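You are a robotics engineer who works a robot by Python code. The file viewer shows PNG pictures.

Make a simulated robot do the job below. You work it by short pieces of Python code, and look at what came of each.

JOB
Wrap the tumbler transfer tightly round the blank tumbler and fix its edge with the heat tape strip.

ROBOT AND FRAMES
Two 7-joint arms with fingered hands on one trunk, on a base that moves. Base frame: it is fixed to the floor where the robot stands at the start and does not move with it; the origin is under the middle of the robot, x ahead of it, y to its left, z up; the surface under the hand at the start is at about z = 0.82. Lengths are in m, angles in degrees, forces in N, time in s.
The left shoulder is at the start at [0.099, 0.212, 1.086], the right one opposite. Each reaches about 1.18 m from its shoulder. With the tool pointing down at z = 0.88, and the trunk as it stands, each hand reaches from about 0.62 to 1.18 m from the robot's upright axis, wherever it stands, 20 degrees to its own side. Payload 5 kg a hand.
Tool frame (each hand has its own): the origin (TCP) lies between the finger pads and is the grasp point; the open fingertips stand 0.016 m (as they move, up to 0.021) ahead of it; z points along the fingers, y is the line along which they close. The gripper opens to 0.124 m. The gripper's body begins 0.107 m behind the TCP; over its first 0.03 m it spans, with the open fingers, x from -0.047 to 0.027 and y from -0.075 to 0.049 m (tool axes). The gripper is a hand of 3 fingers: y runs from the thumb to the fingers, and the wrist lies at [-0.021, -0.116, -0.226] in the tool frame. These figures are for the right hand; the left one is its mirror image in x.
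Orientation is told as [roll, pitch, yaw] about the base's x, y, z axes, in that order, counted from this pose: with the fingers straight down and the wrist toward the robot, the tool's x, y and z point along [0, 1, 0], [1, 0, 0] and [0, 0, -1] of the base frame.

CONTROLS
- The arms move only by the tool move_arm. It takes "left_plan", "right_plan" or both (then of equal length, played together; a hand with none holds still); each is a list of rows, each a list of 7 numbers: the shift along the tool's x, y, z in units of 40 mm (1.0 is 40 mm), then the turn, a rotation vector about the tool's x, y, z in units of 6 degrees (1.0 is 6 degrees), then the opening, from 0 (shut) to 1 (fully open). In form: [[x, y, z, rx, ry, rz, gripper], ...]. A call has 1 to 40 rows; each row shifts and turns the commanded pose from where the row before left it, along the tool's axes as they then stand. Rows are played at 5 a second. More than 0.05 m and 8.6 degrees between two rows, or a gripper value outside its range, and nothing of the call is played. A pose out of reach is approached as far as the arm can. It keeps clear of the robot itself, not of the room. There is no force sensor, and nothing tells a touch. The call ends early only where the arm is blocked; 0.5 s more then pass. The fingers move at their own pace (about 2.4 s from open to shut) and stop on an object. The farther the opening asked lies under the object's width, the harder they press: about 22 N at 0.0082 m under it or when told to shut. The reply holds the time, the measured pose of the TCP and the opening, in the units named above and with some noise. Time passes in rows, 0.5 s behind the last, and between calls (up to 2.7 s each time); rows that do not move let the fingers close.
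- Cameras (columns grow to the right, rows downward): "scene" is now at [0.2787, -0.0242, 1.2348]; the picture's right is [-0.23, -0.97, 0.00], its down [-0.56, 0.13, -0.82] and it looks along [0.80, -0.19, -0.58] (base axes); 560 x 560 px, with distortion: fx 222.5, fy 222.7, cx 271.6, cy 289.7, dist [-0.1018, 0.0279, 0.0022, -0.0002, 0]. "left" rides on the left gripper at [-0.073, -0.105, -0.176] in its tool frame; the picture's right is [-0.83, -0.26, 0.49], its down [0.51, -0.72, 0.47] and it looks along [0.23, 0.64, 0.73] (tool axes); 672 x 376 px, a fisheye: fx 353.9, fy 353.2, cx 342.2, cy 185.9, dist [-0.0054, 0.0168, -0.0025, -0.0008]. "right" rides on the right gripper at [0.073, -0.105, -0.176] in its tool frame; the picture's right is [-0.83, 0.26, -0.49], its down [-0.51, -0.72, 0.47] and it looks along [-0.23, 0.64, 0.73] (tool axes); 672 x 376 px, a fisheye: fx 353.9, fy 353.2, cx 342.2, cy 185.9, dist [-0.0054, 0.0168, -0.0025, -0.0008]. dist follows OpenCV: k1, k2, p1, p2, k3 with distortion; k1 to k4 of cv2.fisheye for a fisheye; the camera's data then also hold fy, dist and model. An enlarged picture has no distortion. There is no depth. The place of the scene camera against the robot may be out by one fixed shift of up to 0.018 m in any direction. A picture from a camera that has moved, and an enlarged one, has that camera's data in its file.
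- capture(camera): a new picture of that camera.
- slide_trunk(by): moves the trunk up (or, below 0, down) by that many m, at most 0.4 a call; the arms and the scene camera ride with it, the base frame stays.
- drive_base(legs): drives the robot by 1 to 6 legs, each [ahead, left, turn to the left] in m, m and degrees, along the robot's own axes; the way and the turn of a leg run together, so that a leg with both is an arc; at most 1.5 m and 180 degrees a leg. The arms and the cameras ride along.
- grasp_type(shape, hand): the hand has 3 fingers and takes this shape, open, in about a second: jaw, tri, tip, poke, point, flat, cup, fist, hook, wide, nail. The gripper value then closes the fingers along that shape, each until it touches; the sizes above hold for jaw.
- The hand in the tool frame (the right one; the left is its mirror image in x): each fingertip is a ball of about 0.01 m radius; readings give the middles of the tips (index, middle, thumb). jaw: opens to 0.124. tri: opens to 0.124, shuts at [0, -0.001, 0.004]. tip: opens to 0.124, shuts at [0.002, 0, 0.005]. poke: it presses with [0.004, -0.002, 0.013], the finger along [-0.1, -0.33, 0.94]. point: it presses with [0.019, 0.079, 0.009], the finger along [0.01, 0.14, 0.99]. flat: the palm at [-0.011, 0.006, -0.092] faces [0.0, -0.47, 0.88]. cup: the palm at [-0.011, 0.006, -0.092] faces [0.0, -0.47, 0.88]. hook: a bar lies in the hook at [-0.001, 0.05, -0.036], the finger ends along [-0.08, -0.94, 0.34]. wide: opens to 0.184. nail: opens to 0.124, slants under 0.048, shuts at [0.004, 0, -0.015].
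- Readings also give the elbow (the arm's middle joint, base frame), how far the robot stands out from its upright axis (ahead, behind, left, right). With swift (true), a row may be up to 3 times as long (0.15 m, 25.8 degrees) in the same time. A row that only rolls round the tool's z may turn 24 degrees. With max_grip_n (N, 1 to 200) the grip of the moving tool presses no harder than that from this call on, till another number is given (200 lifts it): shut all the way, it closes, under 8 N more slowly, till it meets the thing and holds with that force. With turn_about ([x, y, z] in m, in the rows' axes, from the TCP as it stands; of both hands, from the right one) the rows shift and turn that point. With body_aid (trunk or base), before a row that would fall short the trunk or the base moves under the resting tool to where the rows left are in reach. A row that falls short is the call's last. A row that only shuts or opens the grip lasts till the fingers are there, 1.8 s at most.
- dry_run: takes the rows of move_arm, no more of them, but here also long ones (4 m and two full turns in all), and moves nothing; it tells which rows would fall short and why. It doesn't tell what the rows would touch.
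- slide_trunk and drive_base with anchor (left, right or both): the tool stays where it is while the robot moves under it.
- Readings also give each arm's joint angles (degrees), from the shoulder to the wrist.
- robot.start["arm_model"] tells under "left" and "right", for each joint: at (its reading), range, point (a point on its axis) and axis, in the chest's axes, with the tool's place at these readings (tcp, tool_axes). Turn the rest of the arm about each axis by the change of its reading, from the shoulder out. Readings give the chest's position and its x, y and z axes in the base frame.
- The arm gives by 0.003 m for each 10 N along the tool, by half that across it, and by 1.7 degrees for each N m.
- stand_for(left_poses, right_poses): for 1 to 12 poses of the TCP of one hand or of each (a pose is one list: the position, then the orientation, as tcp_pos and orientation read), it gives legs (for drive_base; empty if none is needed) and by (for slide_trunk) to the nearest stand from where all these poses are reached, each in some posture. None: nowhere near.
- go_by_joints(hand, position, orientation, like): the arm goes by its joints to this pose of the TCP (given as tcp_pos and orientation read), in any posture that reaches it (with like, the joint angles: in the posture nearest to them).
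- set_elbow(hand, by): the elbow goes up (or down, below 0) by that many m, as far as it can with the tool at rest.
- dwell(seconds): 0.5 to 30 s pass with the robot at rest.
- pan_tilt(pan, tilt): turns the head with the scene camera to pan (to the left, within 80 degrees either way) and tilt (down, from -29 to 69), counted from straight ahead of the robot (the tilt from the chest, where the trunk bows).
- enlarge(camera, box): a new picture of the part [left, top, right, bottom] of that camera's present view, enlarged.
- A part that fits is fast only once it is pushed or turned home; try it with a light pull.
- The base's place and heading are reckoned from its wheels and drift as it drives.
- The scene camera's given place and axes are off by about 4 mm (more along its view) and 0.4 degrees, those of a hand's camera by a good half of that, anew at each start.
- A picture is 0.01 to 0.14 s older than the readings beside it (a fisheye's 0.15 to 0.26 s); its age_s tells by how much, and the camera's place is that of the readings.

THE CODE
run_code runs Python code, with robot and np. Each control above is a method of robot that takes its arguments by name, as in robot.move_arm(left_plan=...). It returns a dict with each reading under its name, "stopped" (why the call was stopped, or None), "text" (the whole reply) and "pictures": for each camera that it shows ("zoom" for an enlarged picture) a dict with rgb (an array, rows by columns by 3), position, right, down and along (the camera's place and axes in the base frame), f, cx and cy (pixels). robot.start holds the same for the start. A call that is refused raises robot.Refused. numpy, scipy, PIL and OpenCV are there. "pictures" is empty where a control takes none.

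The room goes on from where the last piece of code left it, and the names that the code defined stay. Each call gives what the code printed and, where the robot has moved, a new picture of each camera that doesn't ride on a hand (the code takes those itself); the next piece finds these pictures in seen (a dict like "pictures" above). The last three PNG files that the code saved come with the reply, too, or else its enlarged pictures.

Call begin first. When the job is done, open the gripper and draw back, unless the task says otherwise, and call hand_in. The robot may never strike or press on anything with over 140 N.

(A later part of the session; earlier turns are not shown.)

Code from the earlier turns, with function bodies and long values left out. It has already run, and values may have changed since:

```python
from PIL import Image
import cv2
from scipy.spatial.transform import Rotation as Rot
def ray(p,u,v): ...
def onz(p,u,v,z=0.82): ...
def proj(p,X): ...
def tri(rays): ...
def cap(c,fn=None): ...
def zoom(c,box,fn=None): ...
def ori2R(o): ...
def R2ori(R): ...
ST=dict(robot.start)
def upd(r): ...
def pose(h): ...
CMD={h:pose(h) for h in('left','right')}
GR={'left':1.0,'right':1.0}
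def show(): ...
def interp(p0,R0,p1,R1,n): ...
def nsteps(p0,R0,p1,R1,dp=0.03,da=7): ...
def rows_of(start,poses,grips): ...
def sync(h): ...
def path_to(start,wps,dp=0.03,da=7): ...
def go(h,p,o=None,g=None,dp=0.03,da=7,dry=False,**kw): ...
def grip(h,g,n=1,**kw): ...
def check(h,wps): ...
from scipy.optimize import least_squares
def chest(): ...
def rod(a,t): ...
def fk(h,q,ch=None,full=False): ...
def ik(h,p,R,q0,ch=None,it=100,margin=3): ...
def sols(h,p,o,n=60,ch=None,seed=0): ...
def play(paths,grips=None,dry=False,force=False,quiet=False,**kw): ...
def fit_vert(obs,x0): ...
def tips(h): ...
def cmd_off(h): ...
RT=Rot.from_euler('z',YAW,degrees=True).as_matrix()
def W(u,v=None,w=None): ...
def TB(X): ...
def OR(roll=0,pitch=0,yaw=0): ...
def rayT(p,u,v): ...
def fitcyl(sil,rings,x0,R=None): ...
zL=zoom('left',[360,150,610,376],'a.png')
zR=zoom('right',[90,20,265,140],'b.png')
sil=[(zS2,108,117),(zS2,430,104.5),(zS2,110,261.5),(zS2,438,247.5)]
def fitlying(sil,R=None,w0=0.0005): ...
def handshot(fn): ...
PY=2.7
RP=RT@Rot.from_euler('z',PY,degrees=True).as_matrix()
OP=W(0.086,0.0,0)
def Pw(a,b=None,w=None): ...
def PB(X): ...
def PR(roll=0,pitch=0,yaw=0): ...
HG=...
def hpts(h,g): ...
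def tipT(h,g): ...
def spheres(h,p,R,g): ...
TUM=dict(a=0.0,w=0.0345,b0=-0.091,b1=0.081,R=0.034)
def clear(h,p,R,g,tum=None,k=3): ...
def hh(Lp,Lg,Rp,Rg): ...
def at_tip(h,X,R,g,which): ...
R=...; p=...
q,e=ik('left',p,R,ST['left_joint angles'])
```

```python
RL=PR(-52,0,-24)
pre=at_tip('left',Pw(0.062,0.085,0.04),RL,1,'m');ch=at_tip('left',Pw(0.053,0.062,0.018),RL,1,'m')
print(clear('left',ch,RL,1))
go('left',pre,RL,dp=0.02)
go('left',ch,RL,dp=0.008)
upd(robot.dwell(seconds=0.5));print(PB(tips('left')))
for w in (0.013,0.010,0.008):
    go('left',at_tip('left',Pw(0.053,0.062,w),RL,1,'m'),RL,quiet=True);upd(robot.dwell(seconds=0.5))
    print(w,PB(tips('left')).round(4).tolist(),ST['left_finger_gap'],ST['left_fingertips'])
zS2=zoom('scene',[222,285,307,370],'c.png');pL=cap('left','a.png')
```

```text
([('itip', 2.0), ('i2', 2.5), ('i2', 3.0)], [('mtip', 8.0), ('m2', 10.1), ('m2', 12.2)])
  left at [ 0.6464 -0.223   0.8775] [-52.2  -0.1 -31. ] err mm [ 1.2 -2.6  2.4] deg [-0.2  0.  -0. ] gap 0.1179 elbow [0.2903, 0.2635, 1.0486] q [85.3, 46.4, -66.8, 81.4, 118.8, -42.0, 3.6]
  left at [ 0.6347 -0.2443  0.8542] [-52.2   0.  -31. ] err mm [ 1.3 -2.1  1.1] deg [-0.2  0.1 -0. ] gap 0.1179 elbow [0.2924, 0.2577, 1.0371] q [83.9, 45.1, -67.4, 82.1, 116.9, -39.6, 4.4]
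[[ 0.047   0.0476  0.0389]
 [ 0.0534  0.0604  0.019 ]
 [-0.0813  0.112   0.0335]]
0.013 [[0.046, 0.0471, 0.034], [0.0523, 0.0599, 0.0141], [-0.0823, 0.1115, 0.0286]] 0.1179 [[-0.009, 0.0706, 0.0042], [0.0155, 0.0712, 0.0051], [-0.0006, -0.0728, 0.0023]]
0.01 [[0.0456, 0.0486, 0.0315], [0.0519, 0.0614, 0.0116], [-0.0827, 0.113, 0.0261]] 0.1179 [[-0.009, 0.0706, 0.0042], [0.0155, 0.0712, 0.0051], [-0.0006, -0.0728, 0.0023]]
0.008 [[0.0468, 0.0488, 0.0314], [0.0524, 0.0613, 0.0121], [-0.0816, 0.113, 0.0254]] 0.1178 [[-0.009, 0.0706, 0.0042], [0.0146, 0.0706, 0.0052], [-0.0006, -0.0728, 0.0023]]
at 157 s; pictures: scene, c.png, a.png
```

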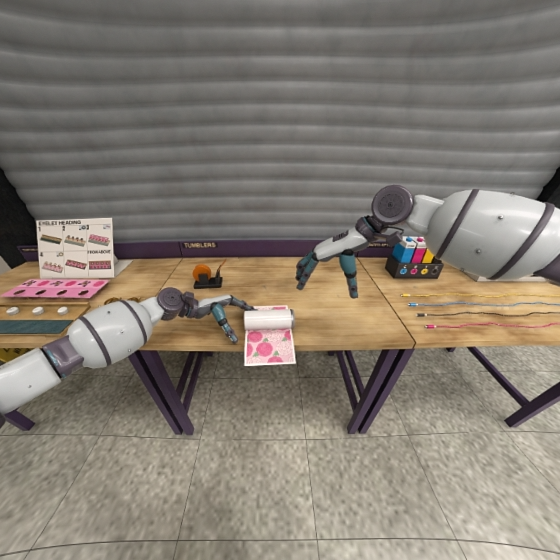

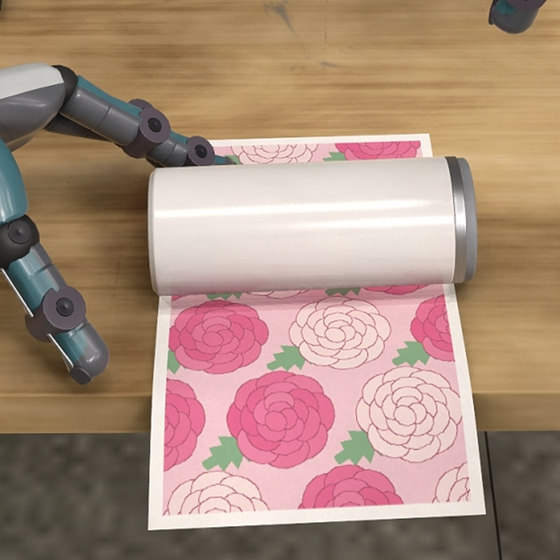

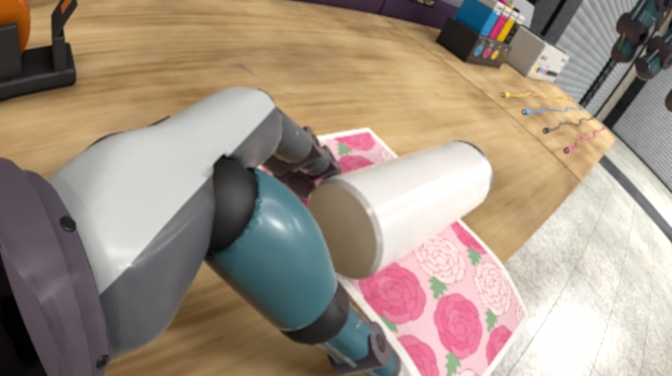

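```python
BR=-0.015
def rp(a,w,pitch,g,b=None,roll=0):
    R=PR(roll,pitch,0);return at_tip('right',Pw(a,BR if b is None else b,w),R,g,'f'),R
way=[(-0.19,-0.075,-70,1),(-0.12,-0.06,-70,1),(-0.115,0.0,-70,1),(-0.103,0.035,-65,1),(-0.082,0.068,-55,1),(-0.05,0.088,-42,0.85),(-0.022,0.09,-32,0.7),(0.0,0.086,-25,0.62)]
for x in way:
    p,R=rp(*x);print(x,clear('right',p,R,x[3],k=1),hh(CMD['left'],1,(p,R),x[3]))
wp=[(W(-0.12,-0.16,0.16),PR(0,-30,20)),rp(-0.22,0.0,-65,1,b=-0.06),rp(*way[0])]
check('right',wp+[rp(*x) for x in way[1:]])
q=ST['right_joint angles']
for p,R in path_to(CMD['right'],wp+[rp(*x) for x in way[1:]],0.06,15):
    q,e=ik('right',p,R,q);pts=TB(fk('right',q,full=True)[2]);print(np.round(q),round(e,4),pts[3].round(2),pts[5].round(2))
```

```text
(-0.19, -0.075, -70, 1) ([('mtip', 174.7)], [('mtip', 99.5)]) ('ttip', 'itip', 167)
(-0.12, -0.06, -70, 1) ([('mtip', 108.1)], [('mtip', 30.5)]) ('ttip', 'itip', 128)
(-0.115, 0.0, -70, 1) ([('mtip', 75.5)], [('mtip', 17.2)]) ('ttip', 'itip', 103)
(-0.103, 0.035, -65, 1) ([('mtip', 58.6)], [('mtip', 28.6)]) ('ttip', 'itip', 99)
(-0.082, 0.068, -55, 1) ([('mtip', 44.3)], [('itip', 57.6)]) ('ttip', 'itip', 105)
(-0.05, 0.088, -42, 0.85) ([('mtip', 29.2)], [('ttip', 47.8)]) ('itip', 'itip', 105)
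(-0.022, 0.09, -32, 0.7) ([('itip', 15.5)], [('ttip', 33.9)]) ('itip', 'itip', 86)
(0.0, 0.086, -25, 0.62) ([('itip', 7.2)], [('ttip', 36.9)]) ('itip', 'itip', 71)
every row is in reach
right fingertips at the last pose, as now bent (base frame): [[0.659, -0.334, 0.917], [0.658, -0.358, 0.916], [0.529, -0.327, 0.858]]
[114.  60. -84. 112.  93. -49.  -8.] 0.0 [-0.39 -0.61  0.39] [-0.09 -0.29  0.41]
[111.  66. -86. 123.  70. -39.  17.] 0.0 [-0.44 -0.64  0.38] [-0.17 -0.29  0.38]
[103.  70. -83. 133.  39. -40.  48.] 0.0 [-0.48 -0.66  0.36] [-0.24 -0.28  0.34]
[ 92.  71. -80. 141.  11. -49.  73.] 0.0012 [-0.5  -0.66  0.33] [-0.31 -0.26  0.3 ]
[ 83.  67. -84. 141. -13. -55.  85.] 0.0032 [-0.49 -0.65  0.29] [-0.34 -0.23  0.22]
[ 74.  62. -86. 139. -34. -63.  92.] 0.0 [-0.48 -0.62  0.23] [-0.37 -0.2   0.15]
[ 66.  56. -88. 133. -51. -70.  97.] 0.0 [-0.48 -0.59  0.17] [-0.39 -0.17  0.08]
[ 60.  49. -89. 125. -65. -77. 102.] 0.0002 [-0.48 -0.56  0.12] [-0.4  -0.14  0.  ]
[ 56.  42. -90. 115. -76. -83. 107.] 0.0002 [-0.49 -0.51  0.07] [-0.42 -0.1  -0.07]
[ 55.  37. -91. 106. -80. -84. 111.] 0.0 [-0.48 -0.48  0.05] [-0.4  -0.08 -0.12]
[ 55.  32. -91.  97. -83. -85. 116.] 0.0 [-0.47 -0.44  0.03] [-0.38 -0.06 -0.17]
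[ 57.  31. -90.  95. -81. -82. 117.] 0.0 [-0.46 -0.43  0.03] [-0.35 -0.05 -0.17]
[ 59.  30. -89.  93. -79. -80. 117.] 0.0 [-0.44 -0.43  0.04] [-0.31 -0.05 -0.16]
[ 60.  31. -88.  97. -77. -80. 114.] 0.0 [-0.44 -0.44  0.05] [-0.31 -0.05 -0.13]
[ 61.  33. -87. 101. -75. -79. 111.] 0.0 [-0.43 -0.45  0.06] [-0.31 -0.05 -0.1 ]
[ 63.  35. -85. 108. -67. -76. 104.] 0.0001 [-0.43 -0.46  0.07] [-0.3  -0.05 -0.04]
[ 66.  36. -81. 116. -50. -75.  93.] 0.0 [-0.41 -0.47  0.09] [-0.29 -0.05  0.05]
[ 72.  36. -75. 120. -26. -76.  82.] 0.0 [-0.38 -0.47  0.12] [-0.25 -0.05  0.14]
[ 77.  34. -72. 118.  -8. -77.  75.] 0.0 [-0.34 -0.46  0.15] [-0.2  -0.05  0.2 ]
[ 81.  33. -70. 113.   3. -77.  71.] 0.0 [-0.32 -0.45  0.17] [-0.16 -0.04  0.23]
at 159 s; pictures: scene
```

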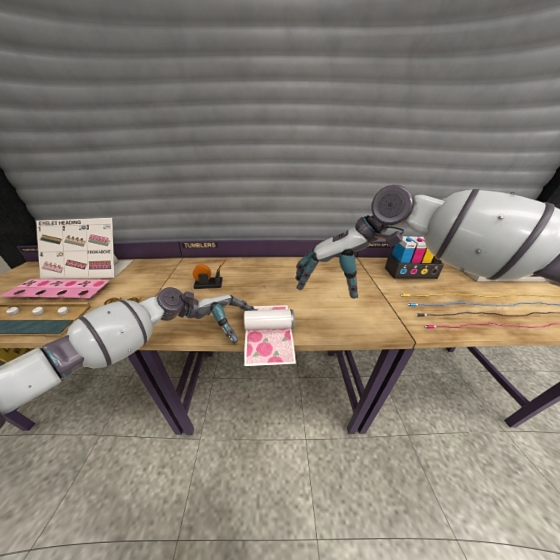

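```python
play({'right':path_to(CMD['right'],wp,dp=0.025,da=6)})
upd(robot.dwell(seconds=0.5));print(PB(tips('right')),PB(tips('left')))
zS2=zoom('scene',[215,295,335,415],'c.png');pL=cap('left','a.png');pR=cap('right','b.png')
```

```text
right at [ 0.4199 -0.3147  0.6804] [ -0.5 -70.   -6.3] err mm [ 0.1 -0.1  1.4] deg [-0.2  0.   0.2] gap 0.1219 elbow [-0.0007, -0.6697, 0.8409] q [52.2, 31.8, -87.8, 96.8, -84.4, -82.1, 115.4]
[[-0.19   -0.0021 -0.0765]
 [-0.1892 -0.0263 -0.0755]
 [-0.2415 -0.0109 -0.2096]] [[ 0.0469  0.0485  0.0311]
 [ 0.0549  0.0624  0.0118]
 [-0.0814  0.1129  0.0251]]
at 169 s; pictures: scene, c.png, a.png, b.png
```

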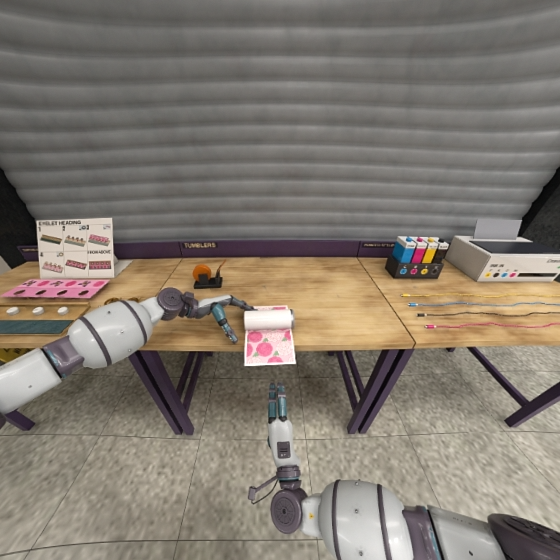

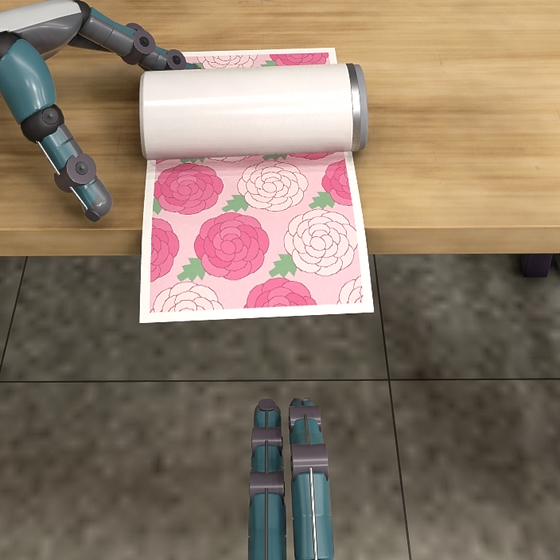

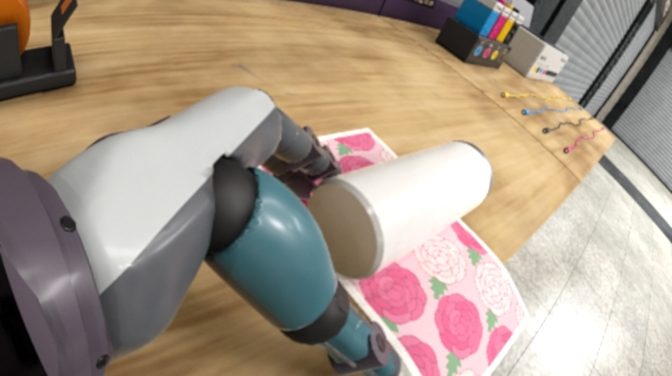

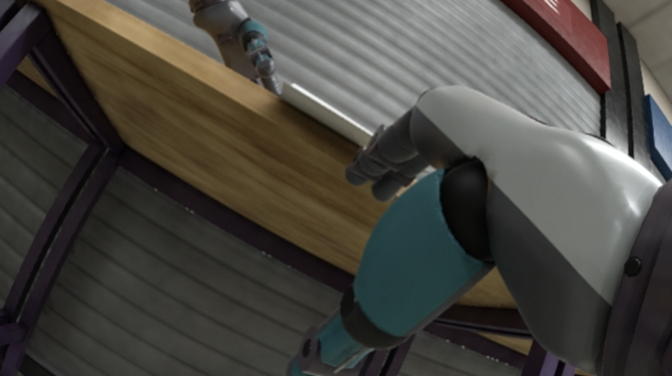

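```python
def rway(ws,dp=0.008,da=3,**kw):
    P=[];G=[];cur=CMD['right'];g0=GR['right']
    for x in ws:
        t=rp(*x);seg=path_to(cur,[t],dp,da);P+=seg;G+=list(np.linspace(g0,x[3],len(seg)+1)[1:]);cur=t;g0=x[3]
    return play({'right':P},{'right':G},**kw)
rway([(-0.12,-0.068,-70,1),(-0.115,-0.01,-70,1)])
cap('left','a.png')
rway([(-0.103,0.035,-65,1)])
upd(robot.dwell(seconds=0.5));print(PB(tips('right')))
zS2=zoom('scene',[215,275,335,395],'c.png');pL=cap('left','b.png')
```

```text
right at [ 0.493  -0.3248  0.7439] [ -0.6 -70.1  -6.2] err mm [-1.2 -1.1 -0.1] deg [-0.2 -0.1  0.2] gap 0.1219 elbow [0.0393, -0.6745, 0.864] q [58.3, 32.3, -84.4, 99.6, -77.7, -76.7, 111.8]
  right at [ 0.4999 -0.3241  0.792 ] [ -0.1 -65.1  -6.8] err mm [-0.6  0.4  0.3] deg [-0.1 -0.1  0.1] gap 0.1219 elbow [0.0395, -0.6964, 0.8801] q [60.2, 34.6, -81.6, 108.4, -68.4, -74.2, 103.2]
[[-0.1046 -0.0026  0.0341]
 [-0.1037 -0.0268  0.035 ]
 [-0.1672 -0.011  -0.0941]]
at 179 s; pictures: scene, a.png, c.png, b.png
```

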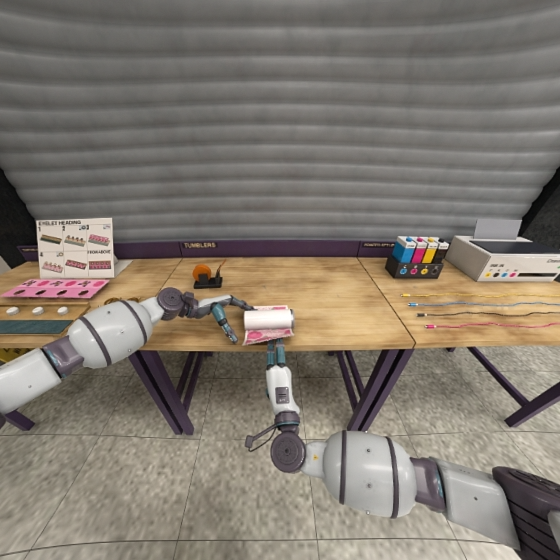

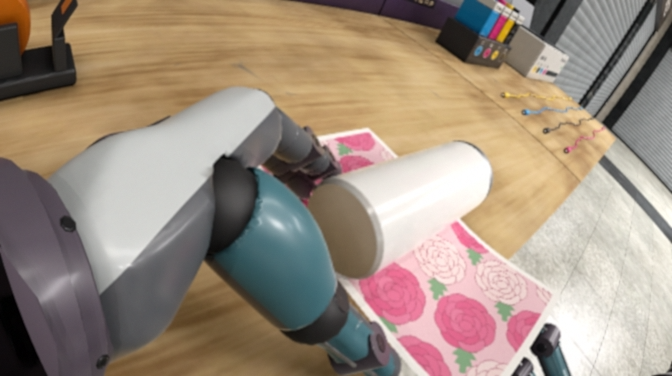

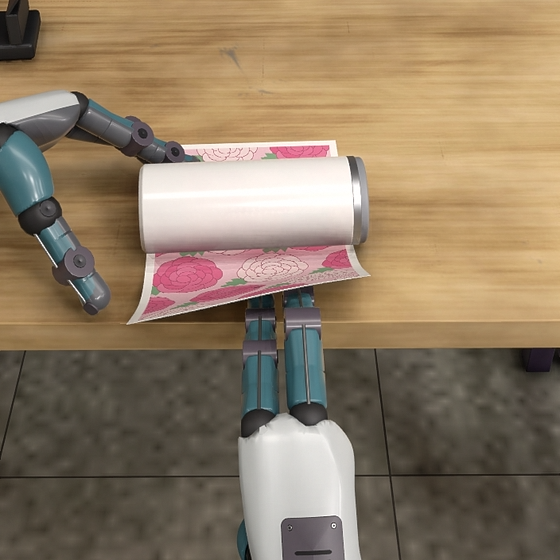

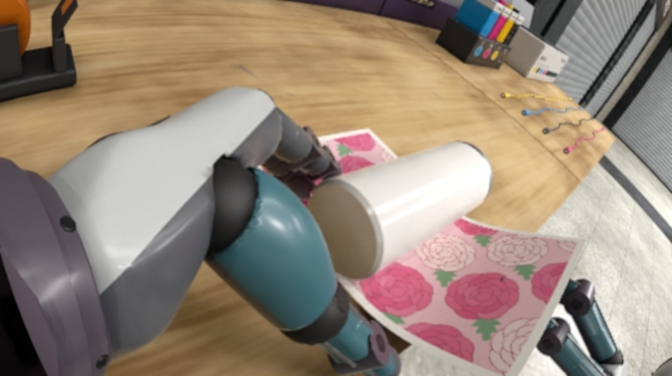

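```python
rway([(-0.095,0.048,-62,1,0.002)],dp=0.006)
zoom('scene',[215,275,335,395],'a.png')
rway([(-0.076,0.068,-55,1,0.002)],dp=0.006)
upd(robot.dwell(seconds=0.5));print(PB(tips('right')))
zS2=zoom('scene',[215,275,335,395],'c.png');pL=cap('left','b.png')
```

```text
right at [ 0.5078 -0.3071  0.8062] [ -0.3 -62.2  -6.7] err mm [ 0.5  1.1 -0.4] deg [-0.2 -0.2  0. ] gap 0.1219 elbow [0.0546, -0.6867, 0.883] q [61.4, 33.2, -80.9, 110.2, -63.1, -74.1, 98.6]
  right at [ 0.519  -0.3094  0.8311] [ -0.2 -55.1  -6.7] err mm [-0.   0.2 -0.6] deg [-0.1 -0.1  0.1] gap 0.1219 elbow [0.0694, -0.6936, 0.8975] q [64.2, 33.8, -78.2, 114.9, -50.2, -73.4, 90.8]
[[-0.0753  0.0145  0.0668]
 [-0.0743 -0.0097  0.0676]
 [-0.1595  0.0058 -0.0484]]
at 187 s; pictures: scene, a.png, c.png, b.png
```

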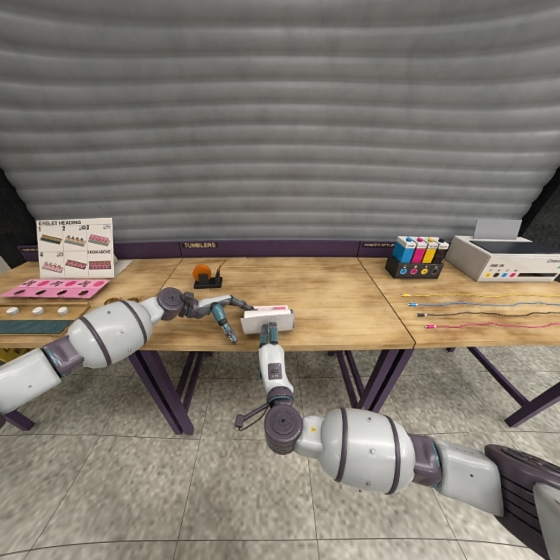

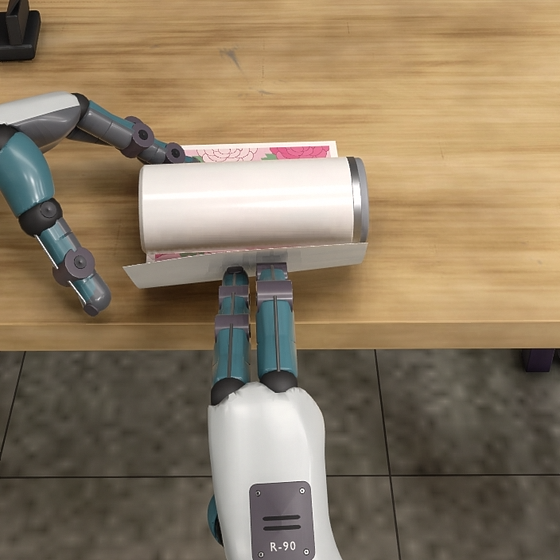

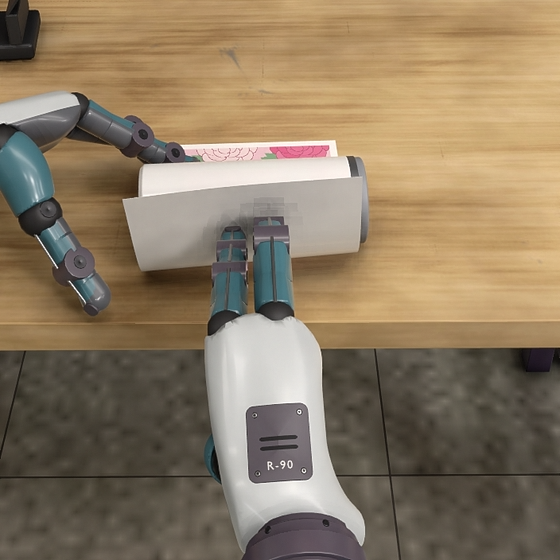

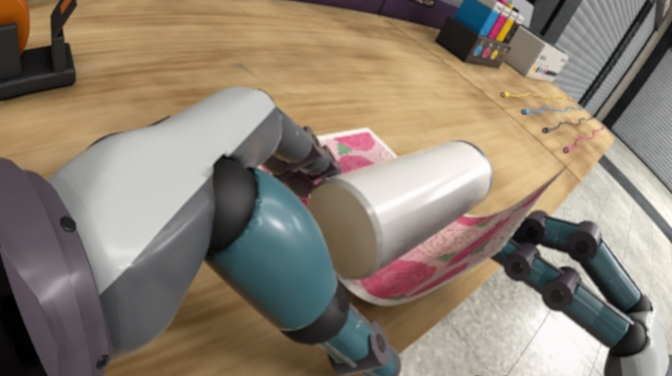

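```python
BR=0.002
rway([(-0.05,0.083,-42,0.9)],dp=0.005,da=2)
cap('left','a.png')
rway([(-0.024,0.088,-32,0.75)],dp=0.005,da=2)
upd(robot.dwell(seconds=0.5));print(PB(tips('right')))
zS2=zoom('scene',[222,265,322,365],'c.png');pL=cap('left','b.png')
```

```text
right at [ 0.539  -0.3107  0.8615] [  0.1 -42.2  -6.9] err mm [ 0.9  1.1 -1. ] deg [ 0.  -0.2  0.2] gap 0.1087 elbow [0.1042, -0.6998, 0.9219] q [69.5, 33.5, -73.5, 118.8, -27.7, -75.5, 80.0]
  right at [ 0.5654 -0.3162  0.8832] [  0.1 -32.1  -7. ] err mm [-0.3 -1.3  1. ] deg [ 0.1 -0.1  0.1] gap 0.0918 elbow [0.1348, -0.6953, 0.9478] q [74.7, 32.0, -69.3, 117.3, -9.7, -77.7, 72.9]
[[-0.0236  0.0125  0.0878]
 [-0.023  -0.0103  0.0884]
 [-0.1202  0.0053  0.0283]]
at 195 s; pictures: scene, a.png, c.png, b.png
```

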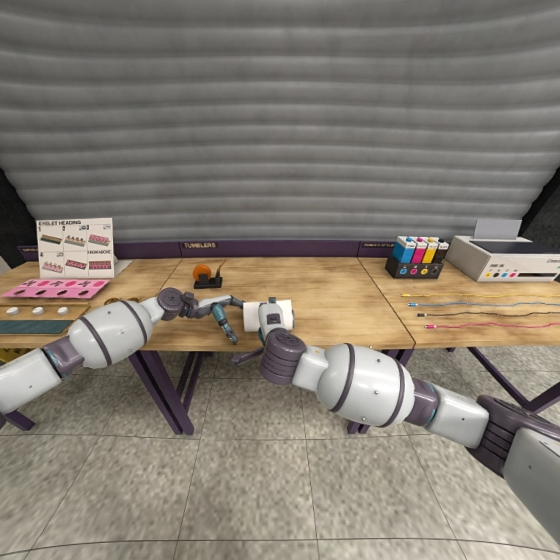

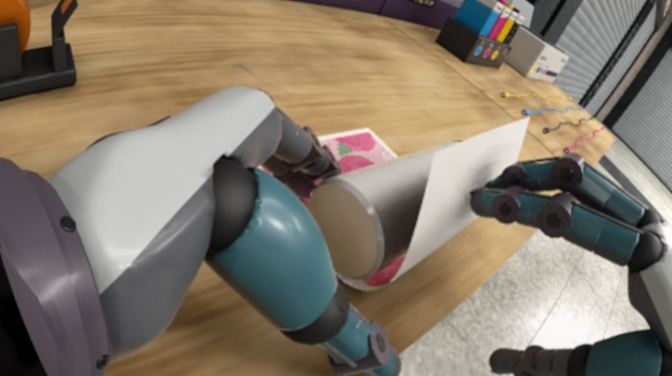

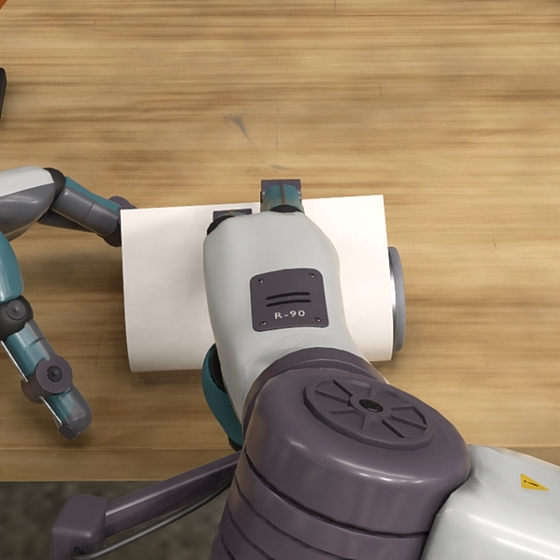

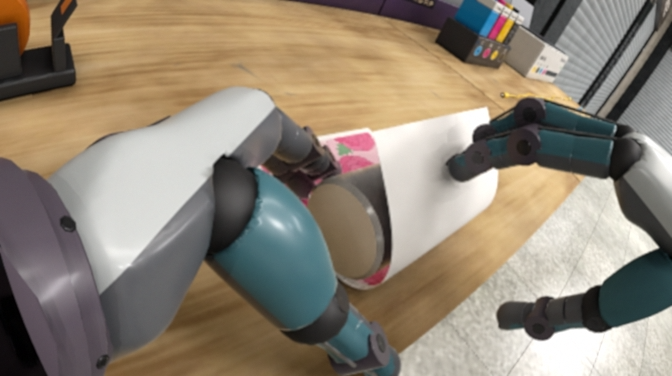

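```python
def endview(cam='left',b=0.08,ac=0.0,wc=0.05,half=0.075,fn='a.png',tum=None,N=750,marks=True):
    p0=cap(cam)
    cs=proj(p0,[Pw(ac+i*half,b,wc+j*half) for i in(-1,1) for j in(-1,1)])
    H,Wd=p0['rgb'].shape[:2]
    box=[max(0,cs[:,0].min()),max(0,cs[:,1].min()),min(Wd,cs[:,0].max()),min(H,cs[:,1].max())]
    z=zoom(cam,box)
    A,Wv=np.meshgrid(np.linspace(ac-half,ac+half,N),np.linspace(wc+half,wc-half,N))
    X=Pw(np.stack([A.ravel(),np.full(A.size,b),Wv.ravel()],1));q=proj(z,X).astype(np.float32)
    im=cv2.remap(z['rgb'],q[:,0].reshape(N,N),q[:,1].reshape(N,N),cv2.INTER_CUBIC)
    px=lambda a,w:(int(round((a-ac+half)/(2*half)*N)),int(round((wc+half-w)/(2*half)*N)))
    for a in np.arange(np.ceil((ac-half)*50)/50,ac+half,0.02):
        for w in np.arange(0,wc+half,0.02): cv2.drawMarker(im,px(a,w),(255,255,0),cv2.MARKER_CROSS,7,1)
        cv2.putText(im,'%d'%round(a*1000),(px(a,0)[0]-10,N-8),0,0.45,(255,255,0),1)
    for w in np.arange(0,wc+half,0.02): cv2.putText(im,'%d'%round(w*1000),(4,px(0,w)[1]),0,0.45,(255,255,0),1)
    if marks:
        for t in PB(tips('right')): cv2.circle(im,px(t[0],t[2]),int(0.01/(2*half)*N),(0,255,255),1)
    if tum is not None: cv2.circle(im,px(tum,0.035),int(0.034/(2*half)*N),(0,255,0),1)
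    Image.fromarray(im).save(fn);return z
z=endview(tum=0.0)
```

```text
at 197 s; pictures: a.png
```

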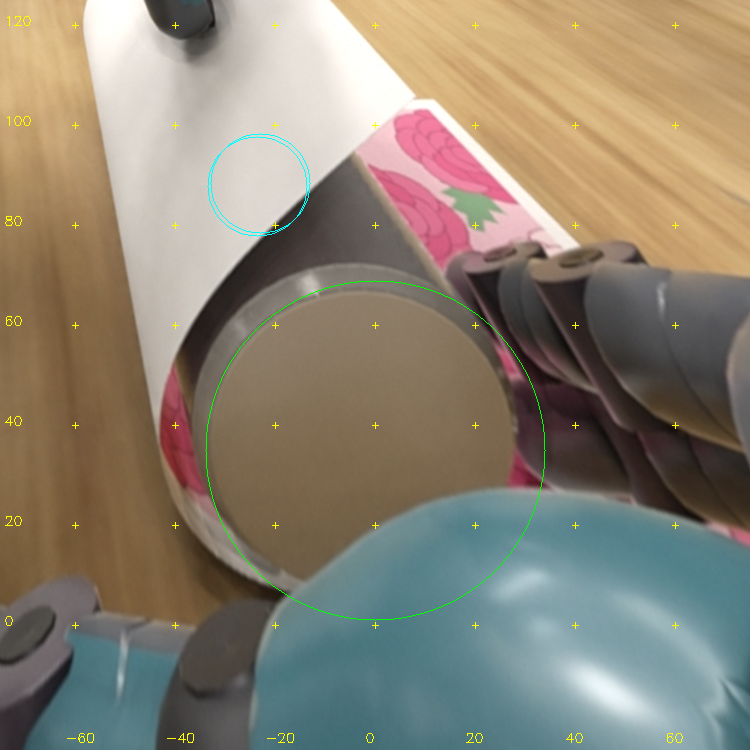

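```python
rway([(-0.010,0.087,-28,0.68),(0.002,0.084,-25,0.64),(0.012,0.081,-25,0.64)],dp=0.004,da=2)
upd(robot.dwell(seconds=0.5));print(PB(tips('right')))
z=endview(tum=-0.002);zS2=zoom('scene',[222,265,322,365],'c.png');pL=cap('left','b.png')
```

```text
right at [ 0.6058 -0.319   0.8868] [  0.1 -25.2  -7. ] err mm [0.8 0.6 2.3] deg [ 0.1 -0.2  0. ] gap 0.079 elbow [0.1648, -0.6828, 0.9687] q [79.3, 29.9, -67.6, 110.9, 1.6, -76.8, 69.0]
[[ 0.0134  0.0146  0.0834]
 [ 0.0126 -0.0086  0.0833]
 [-0.0785  0.0074  0.0428]]
at 206 s; pictures: scene, a.png, c.png, b.png
```

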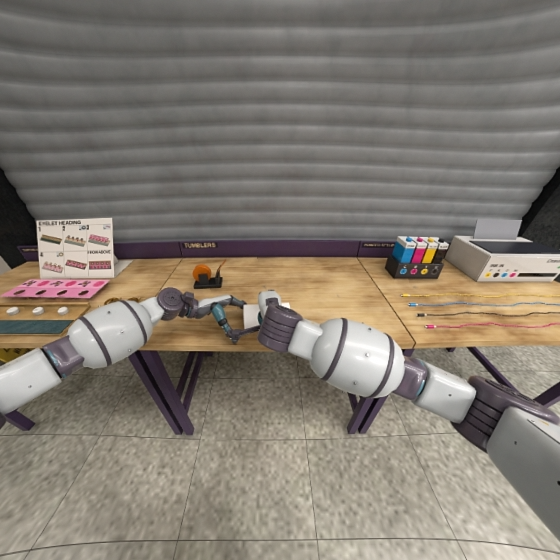

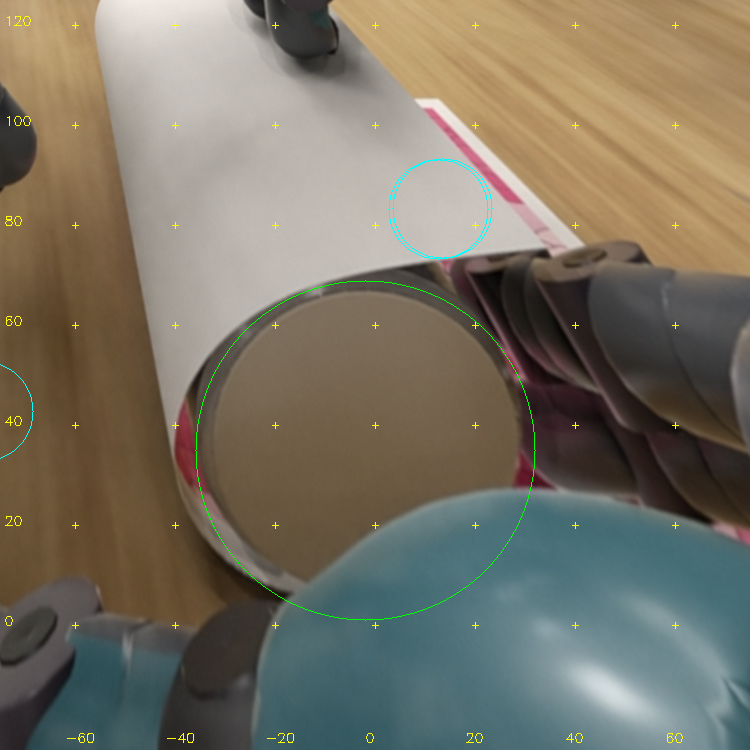

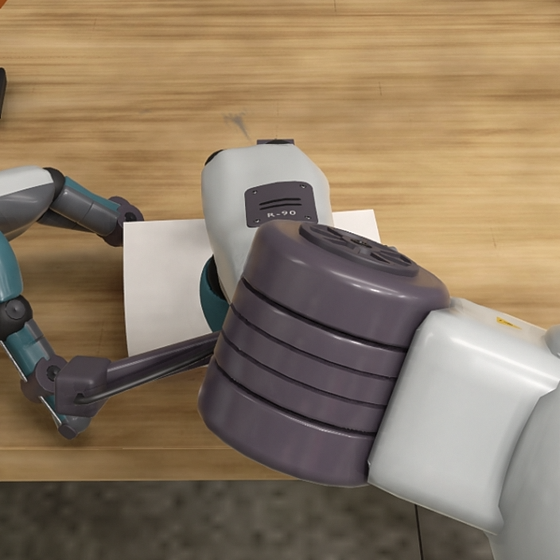

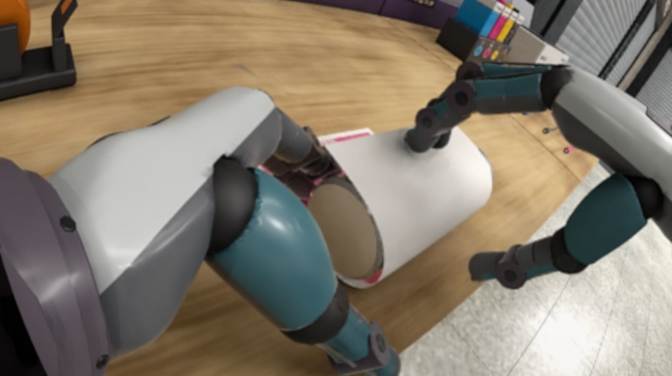

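```python
def fpos(h='right'): t=PB(tips(h));return ((t[0]+t[1])/2).round(4)
rway([(0.006,0.080,-25,0.64)],dp=0.003);upd(robot.dwell(seconds=0.5));print(fpos())
rway([(0.005,0.0765,-25,0.64)],dp=0.002);upd(robot.dwell(seconds=0.5));print(fpos(),ST['right_fingertips'])
endview(tum=-0.002,fn='b.png')
rway([(0.012,0.076,-25,0.64),(0.019,0.074,-25,0.64)],dp=0.002);upd(robot.dwell(seconds=0.5));print(fpos(),ST['right_fingertips'],PB(tips('left')))
z=endview(tum=0.002);pR=cap('right','c.png')
```

```text
right at [ 0.6006 -0.3183  0.8835] [  0.1 -25.2  -7. ] err mm [1.6 0.5 0. ] deg [ 0.1 -0.2  0. ] gap 0.079 elbow [0.164, -0.6834, 0.9658] q [78.8, 30.0, -67.6, 111.6, 1.2, -77.2, 69.2]
[0.0078 0.0036 0.0804]
  right at [ 0.5983 -0.3192  0.8806] [  0.1 -25.3  -7. ] err mm [ 0.3 -0.5  0.6] deg [ 0.1 -0.3  0. ] gap 0.0791 elbow [0.1627, -0.6834, 0.9642] q [78.4, 30.0, -67.7, 111.6, 0.7, -77.1, 69.3]
[0.0064 0.0018 0.0773] [[0.0084, 0.0497, 0.005], [-0.0154, 0.0501, 0.0051], [0.0012, -0.0507, 0.0026]]
  right at [ 0.6132 -0.3184  0.8779] [  0.1 -25.1  -7. ] err mm [1.3 2.  0.4] deg [ 0.1 -0.1  0. ] gap 0.0788 elbow [0.1673, -0.6763, 0.9693] q [78.8, 29.2, -67.3, 109.4, 1.0, -75.7, 68.8]
[0.0211 0.0045 0.0746] [[0.0084, 0.0497, 0.005], [-0.0154, 0.0501, 0.0051], [0.0012, -0.0507, 0.0026]] [[ 0.0471  0.0492  0.0317]
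 [ 0.0546  0.0618  0.0113]
 [-0.0813  0.1131  0.0253]]
at 220 s; pictures: scene, b.png, a.png, c.png
```

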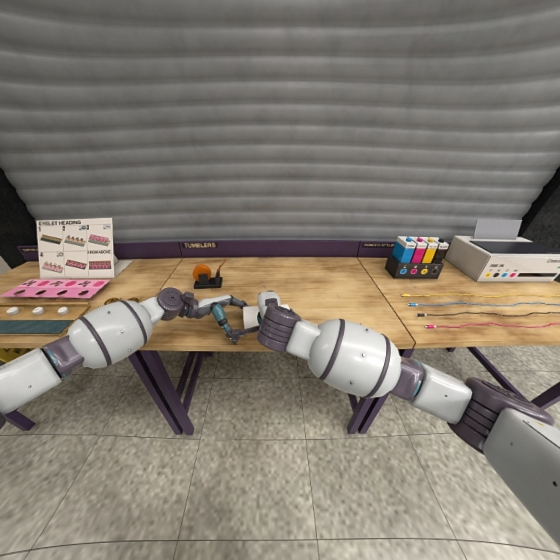

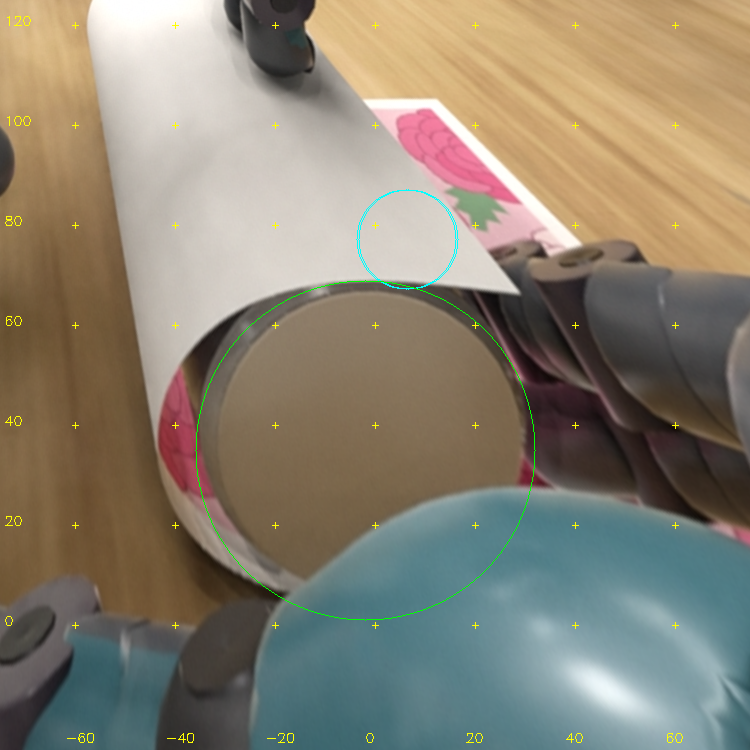

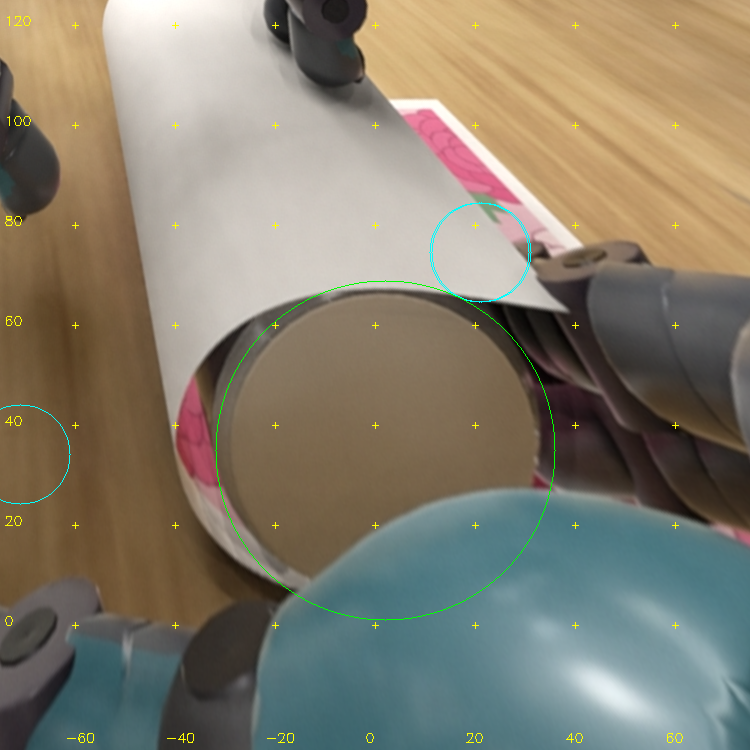

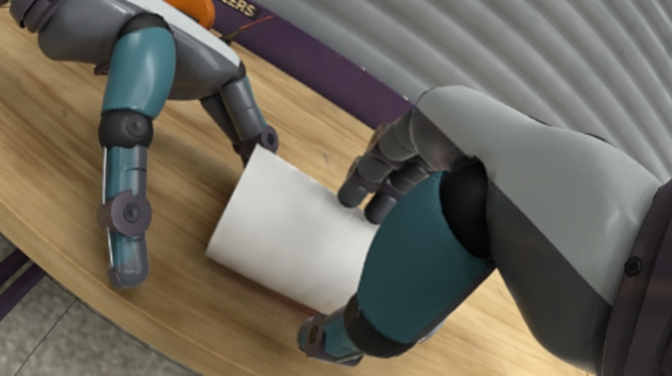

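```python
for a,w in[(0.017,0.072),(0.0155,0.070),(0.0145,0.068)]:
    rway([(a,w,-25,0.64)],dp=0.002,quiet=True);upd(robot.dwell(seconds=0.5));print(a,w,fpos(),PB(pose('right')[0])-PB(CMD['right'][0]),ST['right_orientation'],ST['right_fingertips'],ST['right_finger_gap'])
z=endview(tum=0.002)
```

```text
0.017 0.072 [0.0166 0.0043 0.0734] [-0.0009  0.0019  0.0015] [0.0, -25.2, -7.0] [[0.0092, 0.0489, 0.005], [-0.016, 0.05, 0.0052], [0.0012, -0.0507, 0.0026]] 0.078
0.0155 0.07 [0.0151 0.004  0.0715] [-0.001   0.0014  0.0009] [0.0, -25.5, -6.9] [[0.0083, 0.05, 0.0048], [-0.0149, 0.0497, 0.0048], [0.0012, -0.0507, 0.0026]] 0.0794
0.0145 0.068 [0.0157 0.0033 0.0695] [0.0014 0.0008 0.0013] [0.0, -25.6, -6.9] [[0.008, 0.0489, 0.005], [-0.015, 0.0488, 0.0047], [0.0012, -0.0507, 0.0026]] 0.0792
at 228 s; pictures: scene, a.png
```

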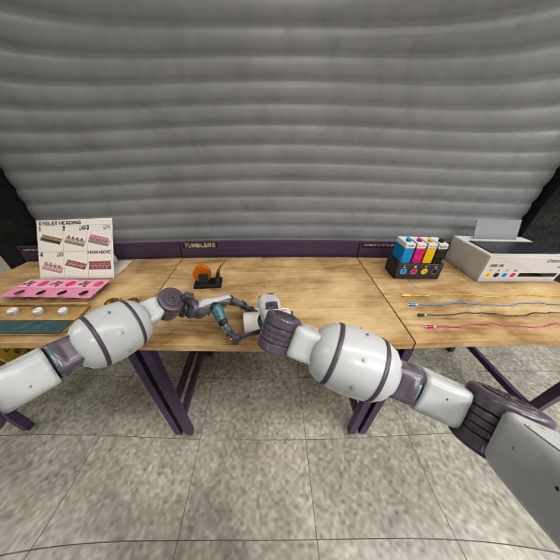

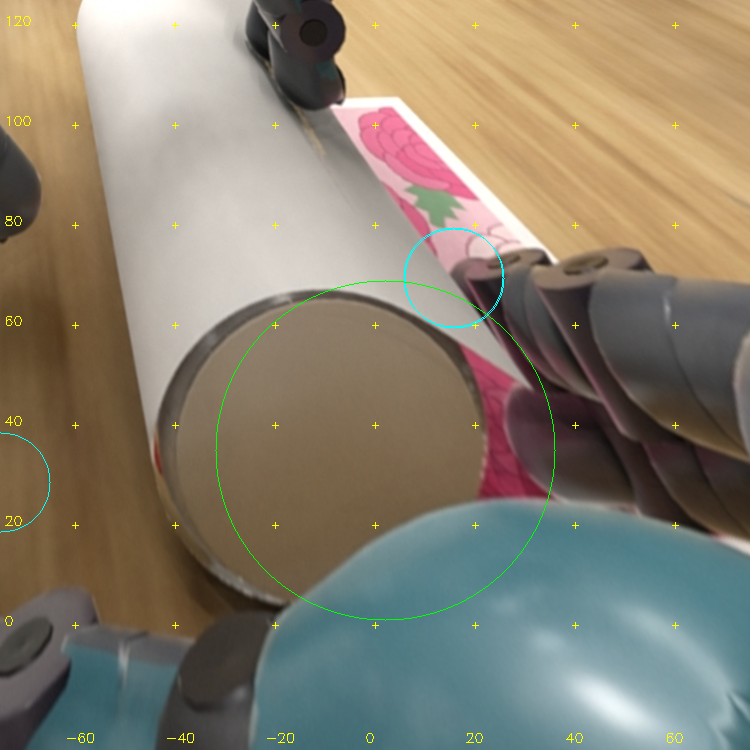

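```python
pL=cap('left','a.png');pR=cap('right','b.png');zL=zoom('left',[280,100,520,310],'c.png')
print(PB(tips('left')),PB(tips('right')))
```

```text
[[ 0.0468  0.0491  0.0315]
 [ 0.053   0.0615  0.0127]
 [-0.0815  0.1135  0.0255]] [[ 0.0158  0.0148  0.0694]
 [ 0.0156 -0.0082  0.0696]
 [-0.0751  0.0078  0.0285]]
at 231 s; pictures: a.png, b.png, c.png
```

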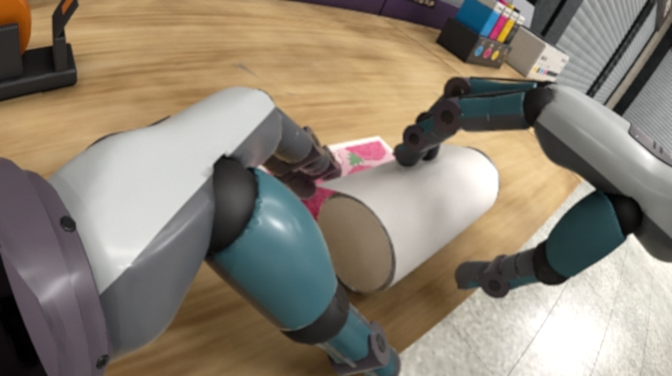

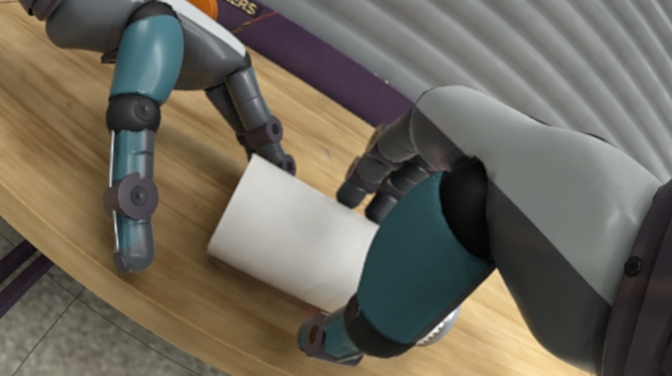

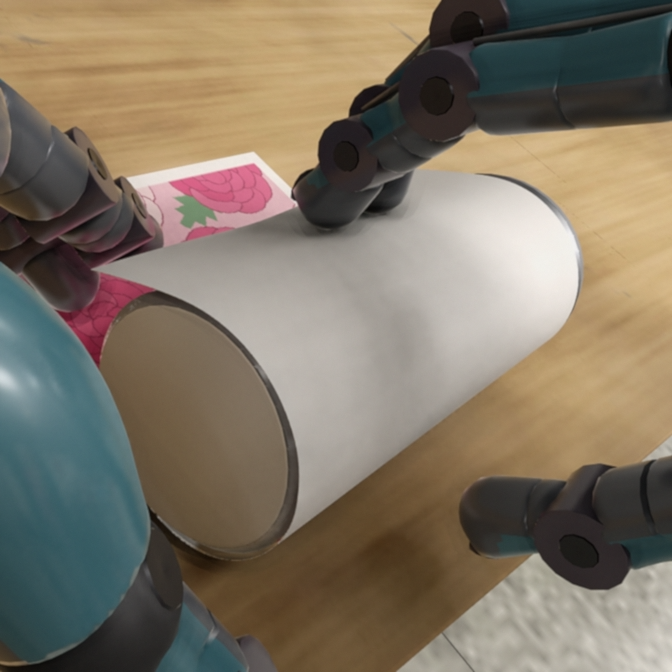

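```python
print('far corner, far edge, right edge',PB([onz(zL,*q) for q in [(254,152),(128,178),(293,190)]]))
def fitP(sil,R=0.0345):
    RS=[]
    for p,u,v in sil:
        o,d=ray(p,u,v);RS.append((PB(o),d@RP))
    def f(x):
        c=np.array([x[0],0,R+0.0002]);a=np.array([x[1],1,0]);a/=np.linalg.norm(a)
        return [abs((c-o)@np.cross(d,a))/np.linalg.norm(np.cross(d,a))-R for o,d in RS]
    r=least_squares(f,[TUM['a'],0],x_scale=0.01);return dict(a=round(float(r.x[0]),4),yaw=round(float(-np.degrees(np.arctan(r.x[1]))),2),res=np.round(r.fun*1000,1))
print(fitP([(zL,290,533),(zL,560,330),(zL,430,433)]))
zR=zoom('right',[190,130,400,340],'a.png')
```

```text
far corner, far edge, right edge [[ 0.1023 -0.0852  0.    ]
 [ 0.1031 -0.0107  0.    ]
 [ 0.0762 -0.085   0.    ]]
{'a': -0.009, 'yaw': 1.75, 'res': array([-0.5, -0.3,  0.8])}
at 233 s; pictures: a.png
```

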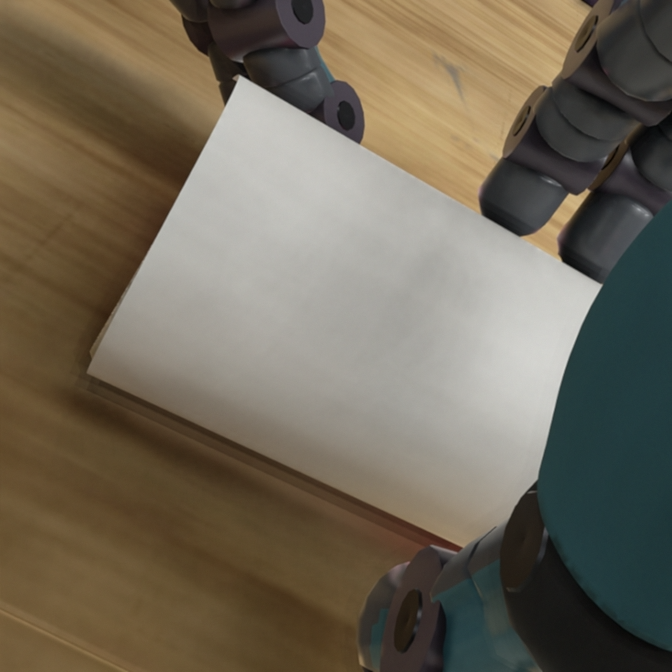

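```python
pl=CMD['left'][0]
play({'left':path_to(CMD['left'],[(pl+RP@[0.006,0.004,0.010],None),(pl+RP@[0.025,0.035,0.02],None),(pl+RP@[0.12,0.04,0.02],None)],dp=0.012)})
upd(robot.dwell(seconds=0.5));print(fpos())
pL=cap('left','b.png');print(PB(pL['position']));z=endview(tum=-0.009)
```

```text
left at [ 0.756  -0.2188  0.8654] [-52.3   0.  -31. ] err mm [-1.4 -1.7  2.3] deg [-0.3  0.2  0. ] gap 0.1179 elbow [0.3483, 0.1653, 1.0466] q [89.9, 33.1, -63.0, 53.1, 122.9, -54.2, -9.7]
[0.0141 0.0035 0.0674]
[0.0466 0.2516 0.2113]
at 241 s; pictures: scene, b.png, a.png
```

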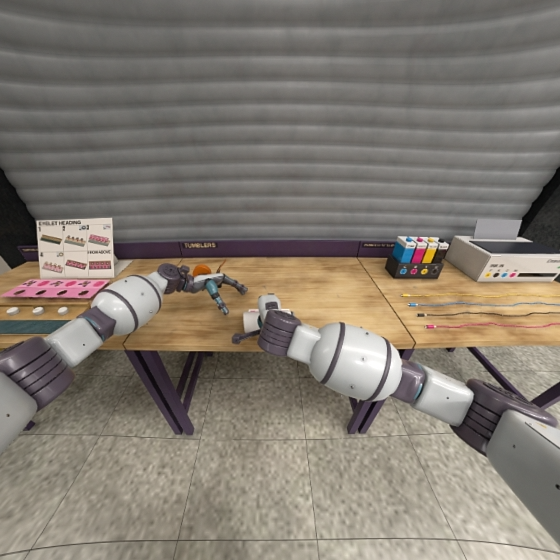

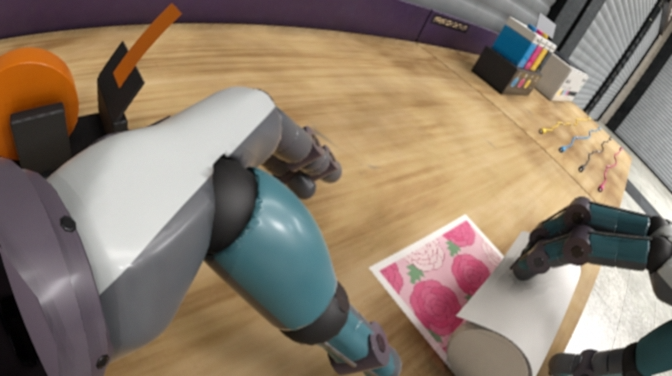

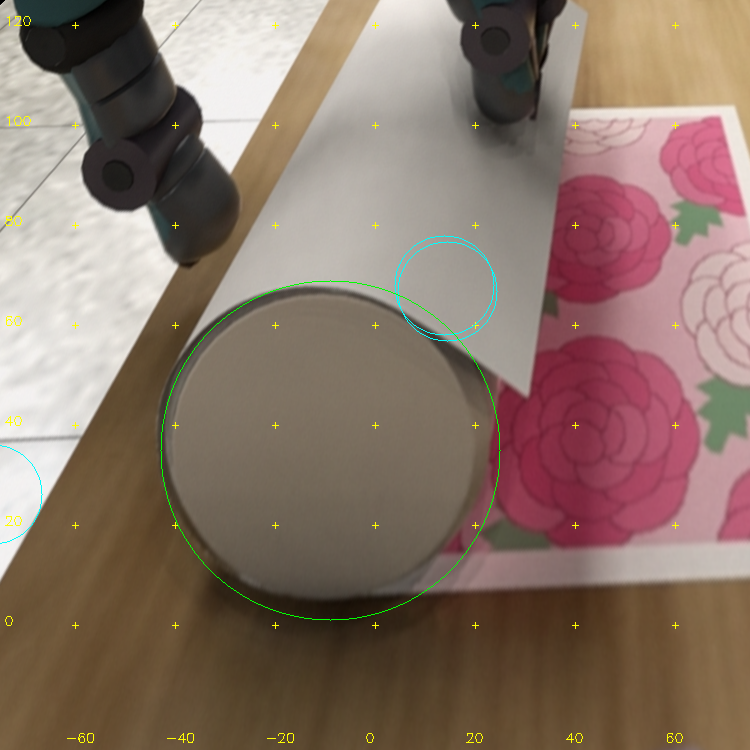

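```python
CAMT={}
for h,pp in (('left',cap('left')),('right',cap('right'))):
    p,R=pose(h);CAMT[h]=(R.T@(pp['position']-p),R.T@np.stack([pp['right'],pp['down'],pp['along']],1))
def lookpose(h,campos,target,px,Rnear):
    t,Rc=CAMT[h];p0=dict(position=np.zeros(3),right=Rc[:,0],down=Rc[:,1],along=Rc[:,2],f=353.9,fy=353.2,cx=342.2,cy=185.9,dist=[-0.0054,0.0168,-0.0025,-0.0008],model='fisheye')
    d=ray(p0,*px)[1];a=Rnear@d;b=np.array(target)-campos;b/=np.linalg.norm(b)
    ax=np.cross(a,b);R=Rot.from_rotvec(ax/np.linalg.norm(ax)*np.arctan2(np.linalg.norm(ax),a@b)).as_matrix()@Rnear
    return np.array(campos)-R@t,R
pv=lookpose('left',Pw(0.03,0.25,0.22),Pw(0.02,0.03,0.03),(490,250),CMD['left'][1])
print(PB(pv[0]),R2ori(RP.T@pv[1]),clear('left',*pv,1),hh(pv,1,CMD['right'],0.64))
go('left',*pv,dp=0.015);upd(robot.dwell(seconds=0.5))
pL=cap('left','b.png');zL=zoom('left',[370,130,620,376],'a.png')
```

```text
[0.0788 0.1446 0.0374] [-45.7025   4.3337 -25.6504] ([('ttip', 83.4), ('t2', 85.4), ('t2', 87.4)], [('mtip', 7.6), ('m2', 10.0), ('m2', 12.4)]) ('itip', 'i2', 137)
  left at [ 0.7345 -0.1965  0.8595] [-45.6   4.4 -32.7] err mm [ 0.3 -0.8  2.1] deg [ 0.1  0.  -0.1] gap 0.1179 elbow [0.3389, 0.1924, 1.0668] q [91.8, 37.1, -67.5, 59.6, 116.8, -54.7, -3.6]
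at 246 s; pictures: scene, b.png, a.png
```

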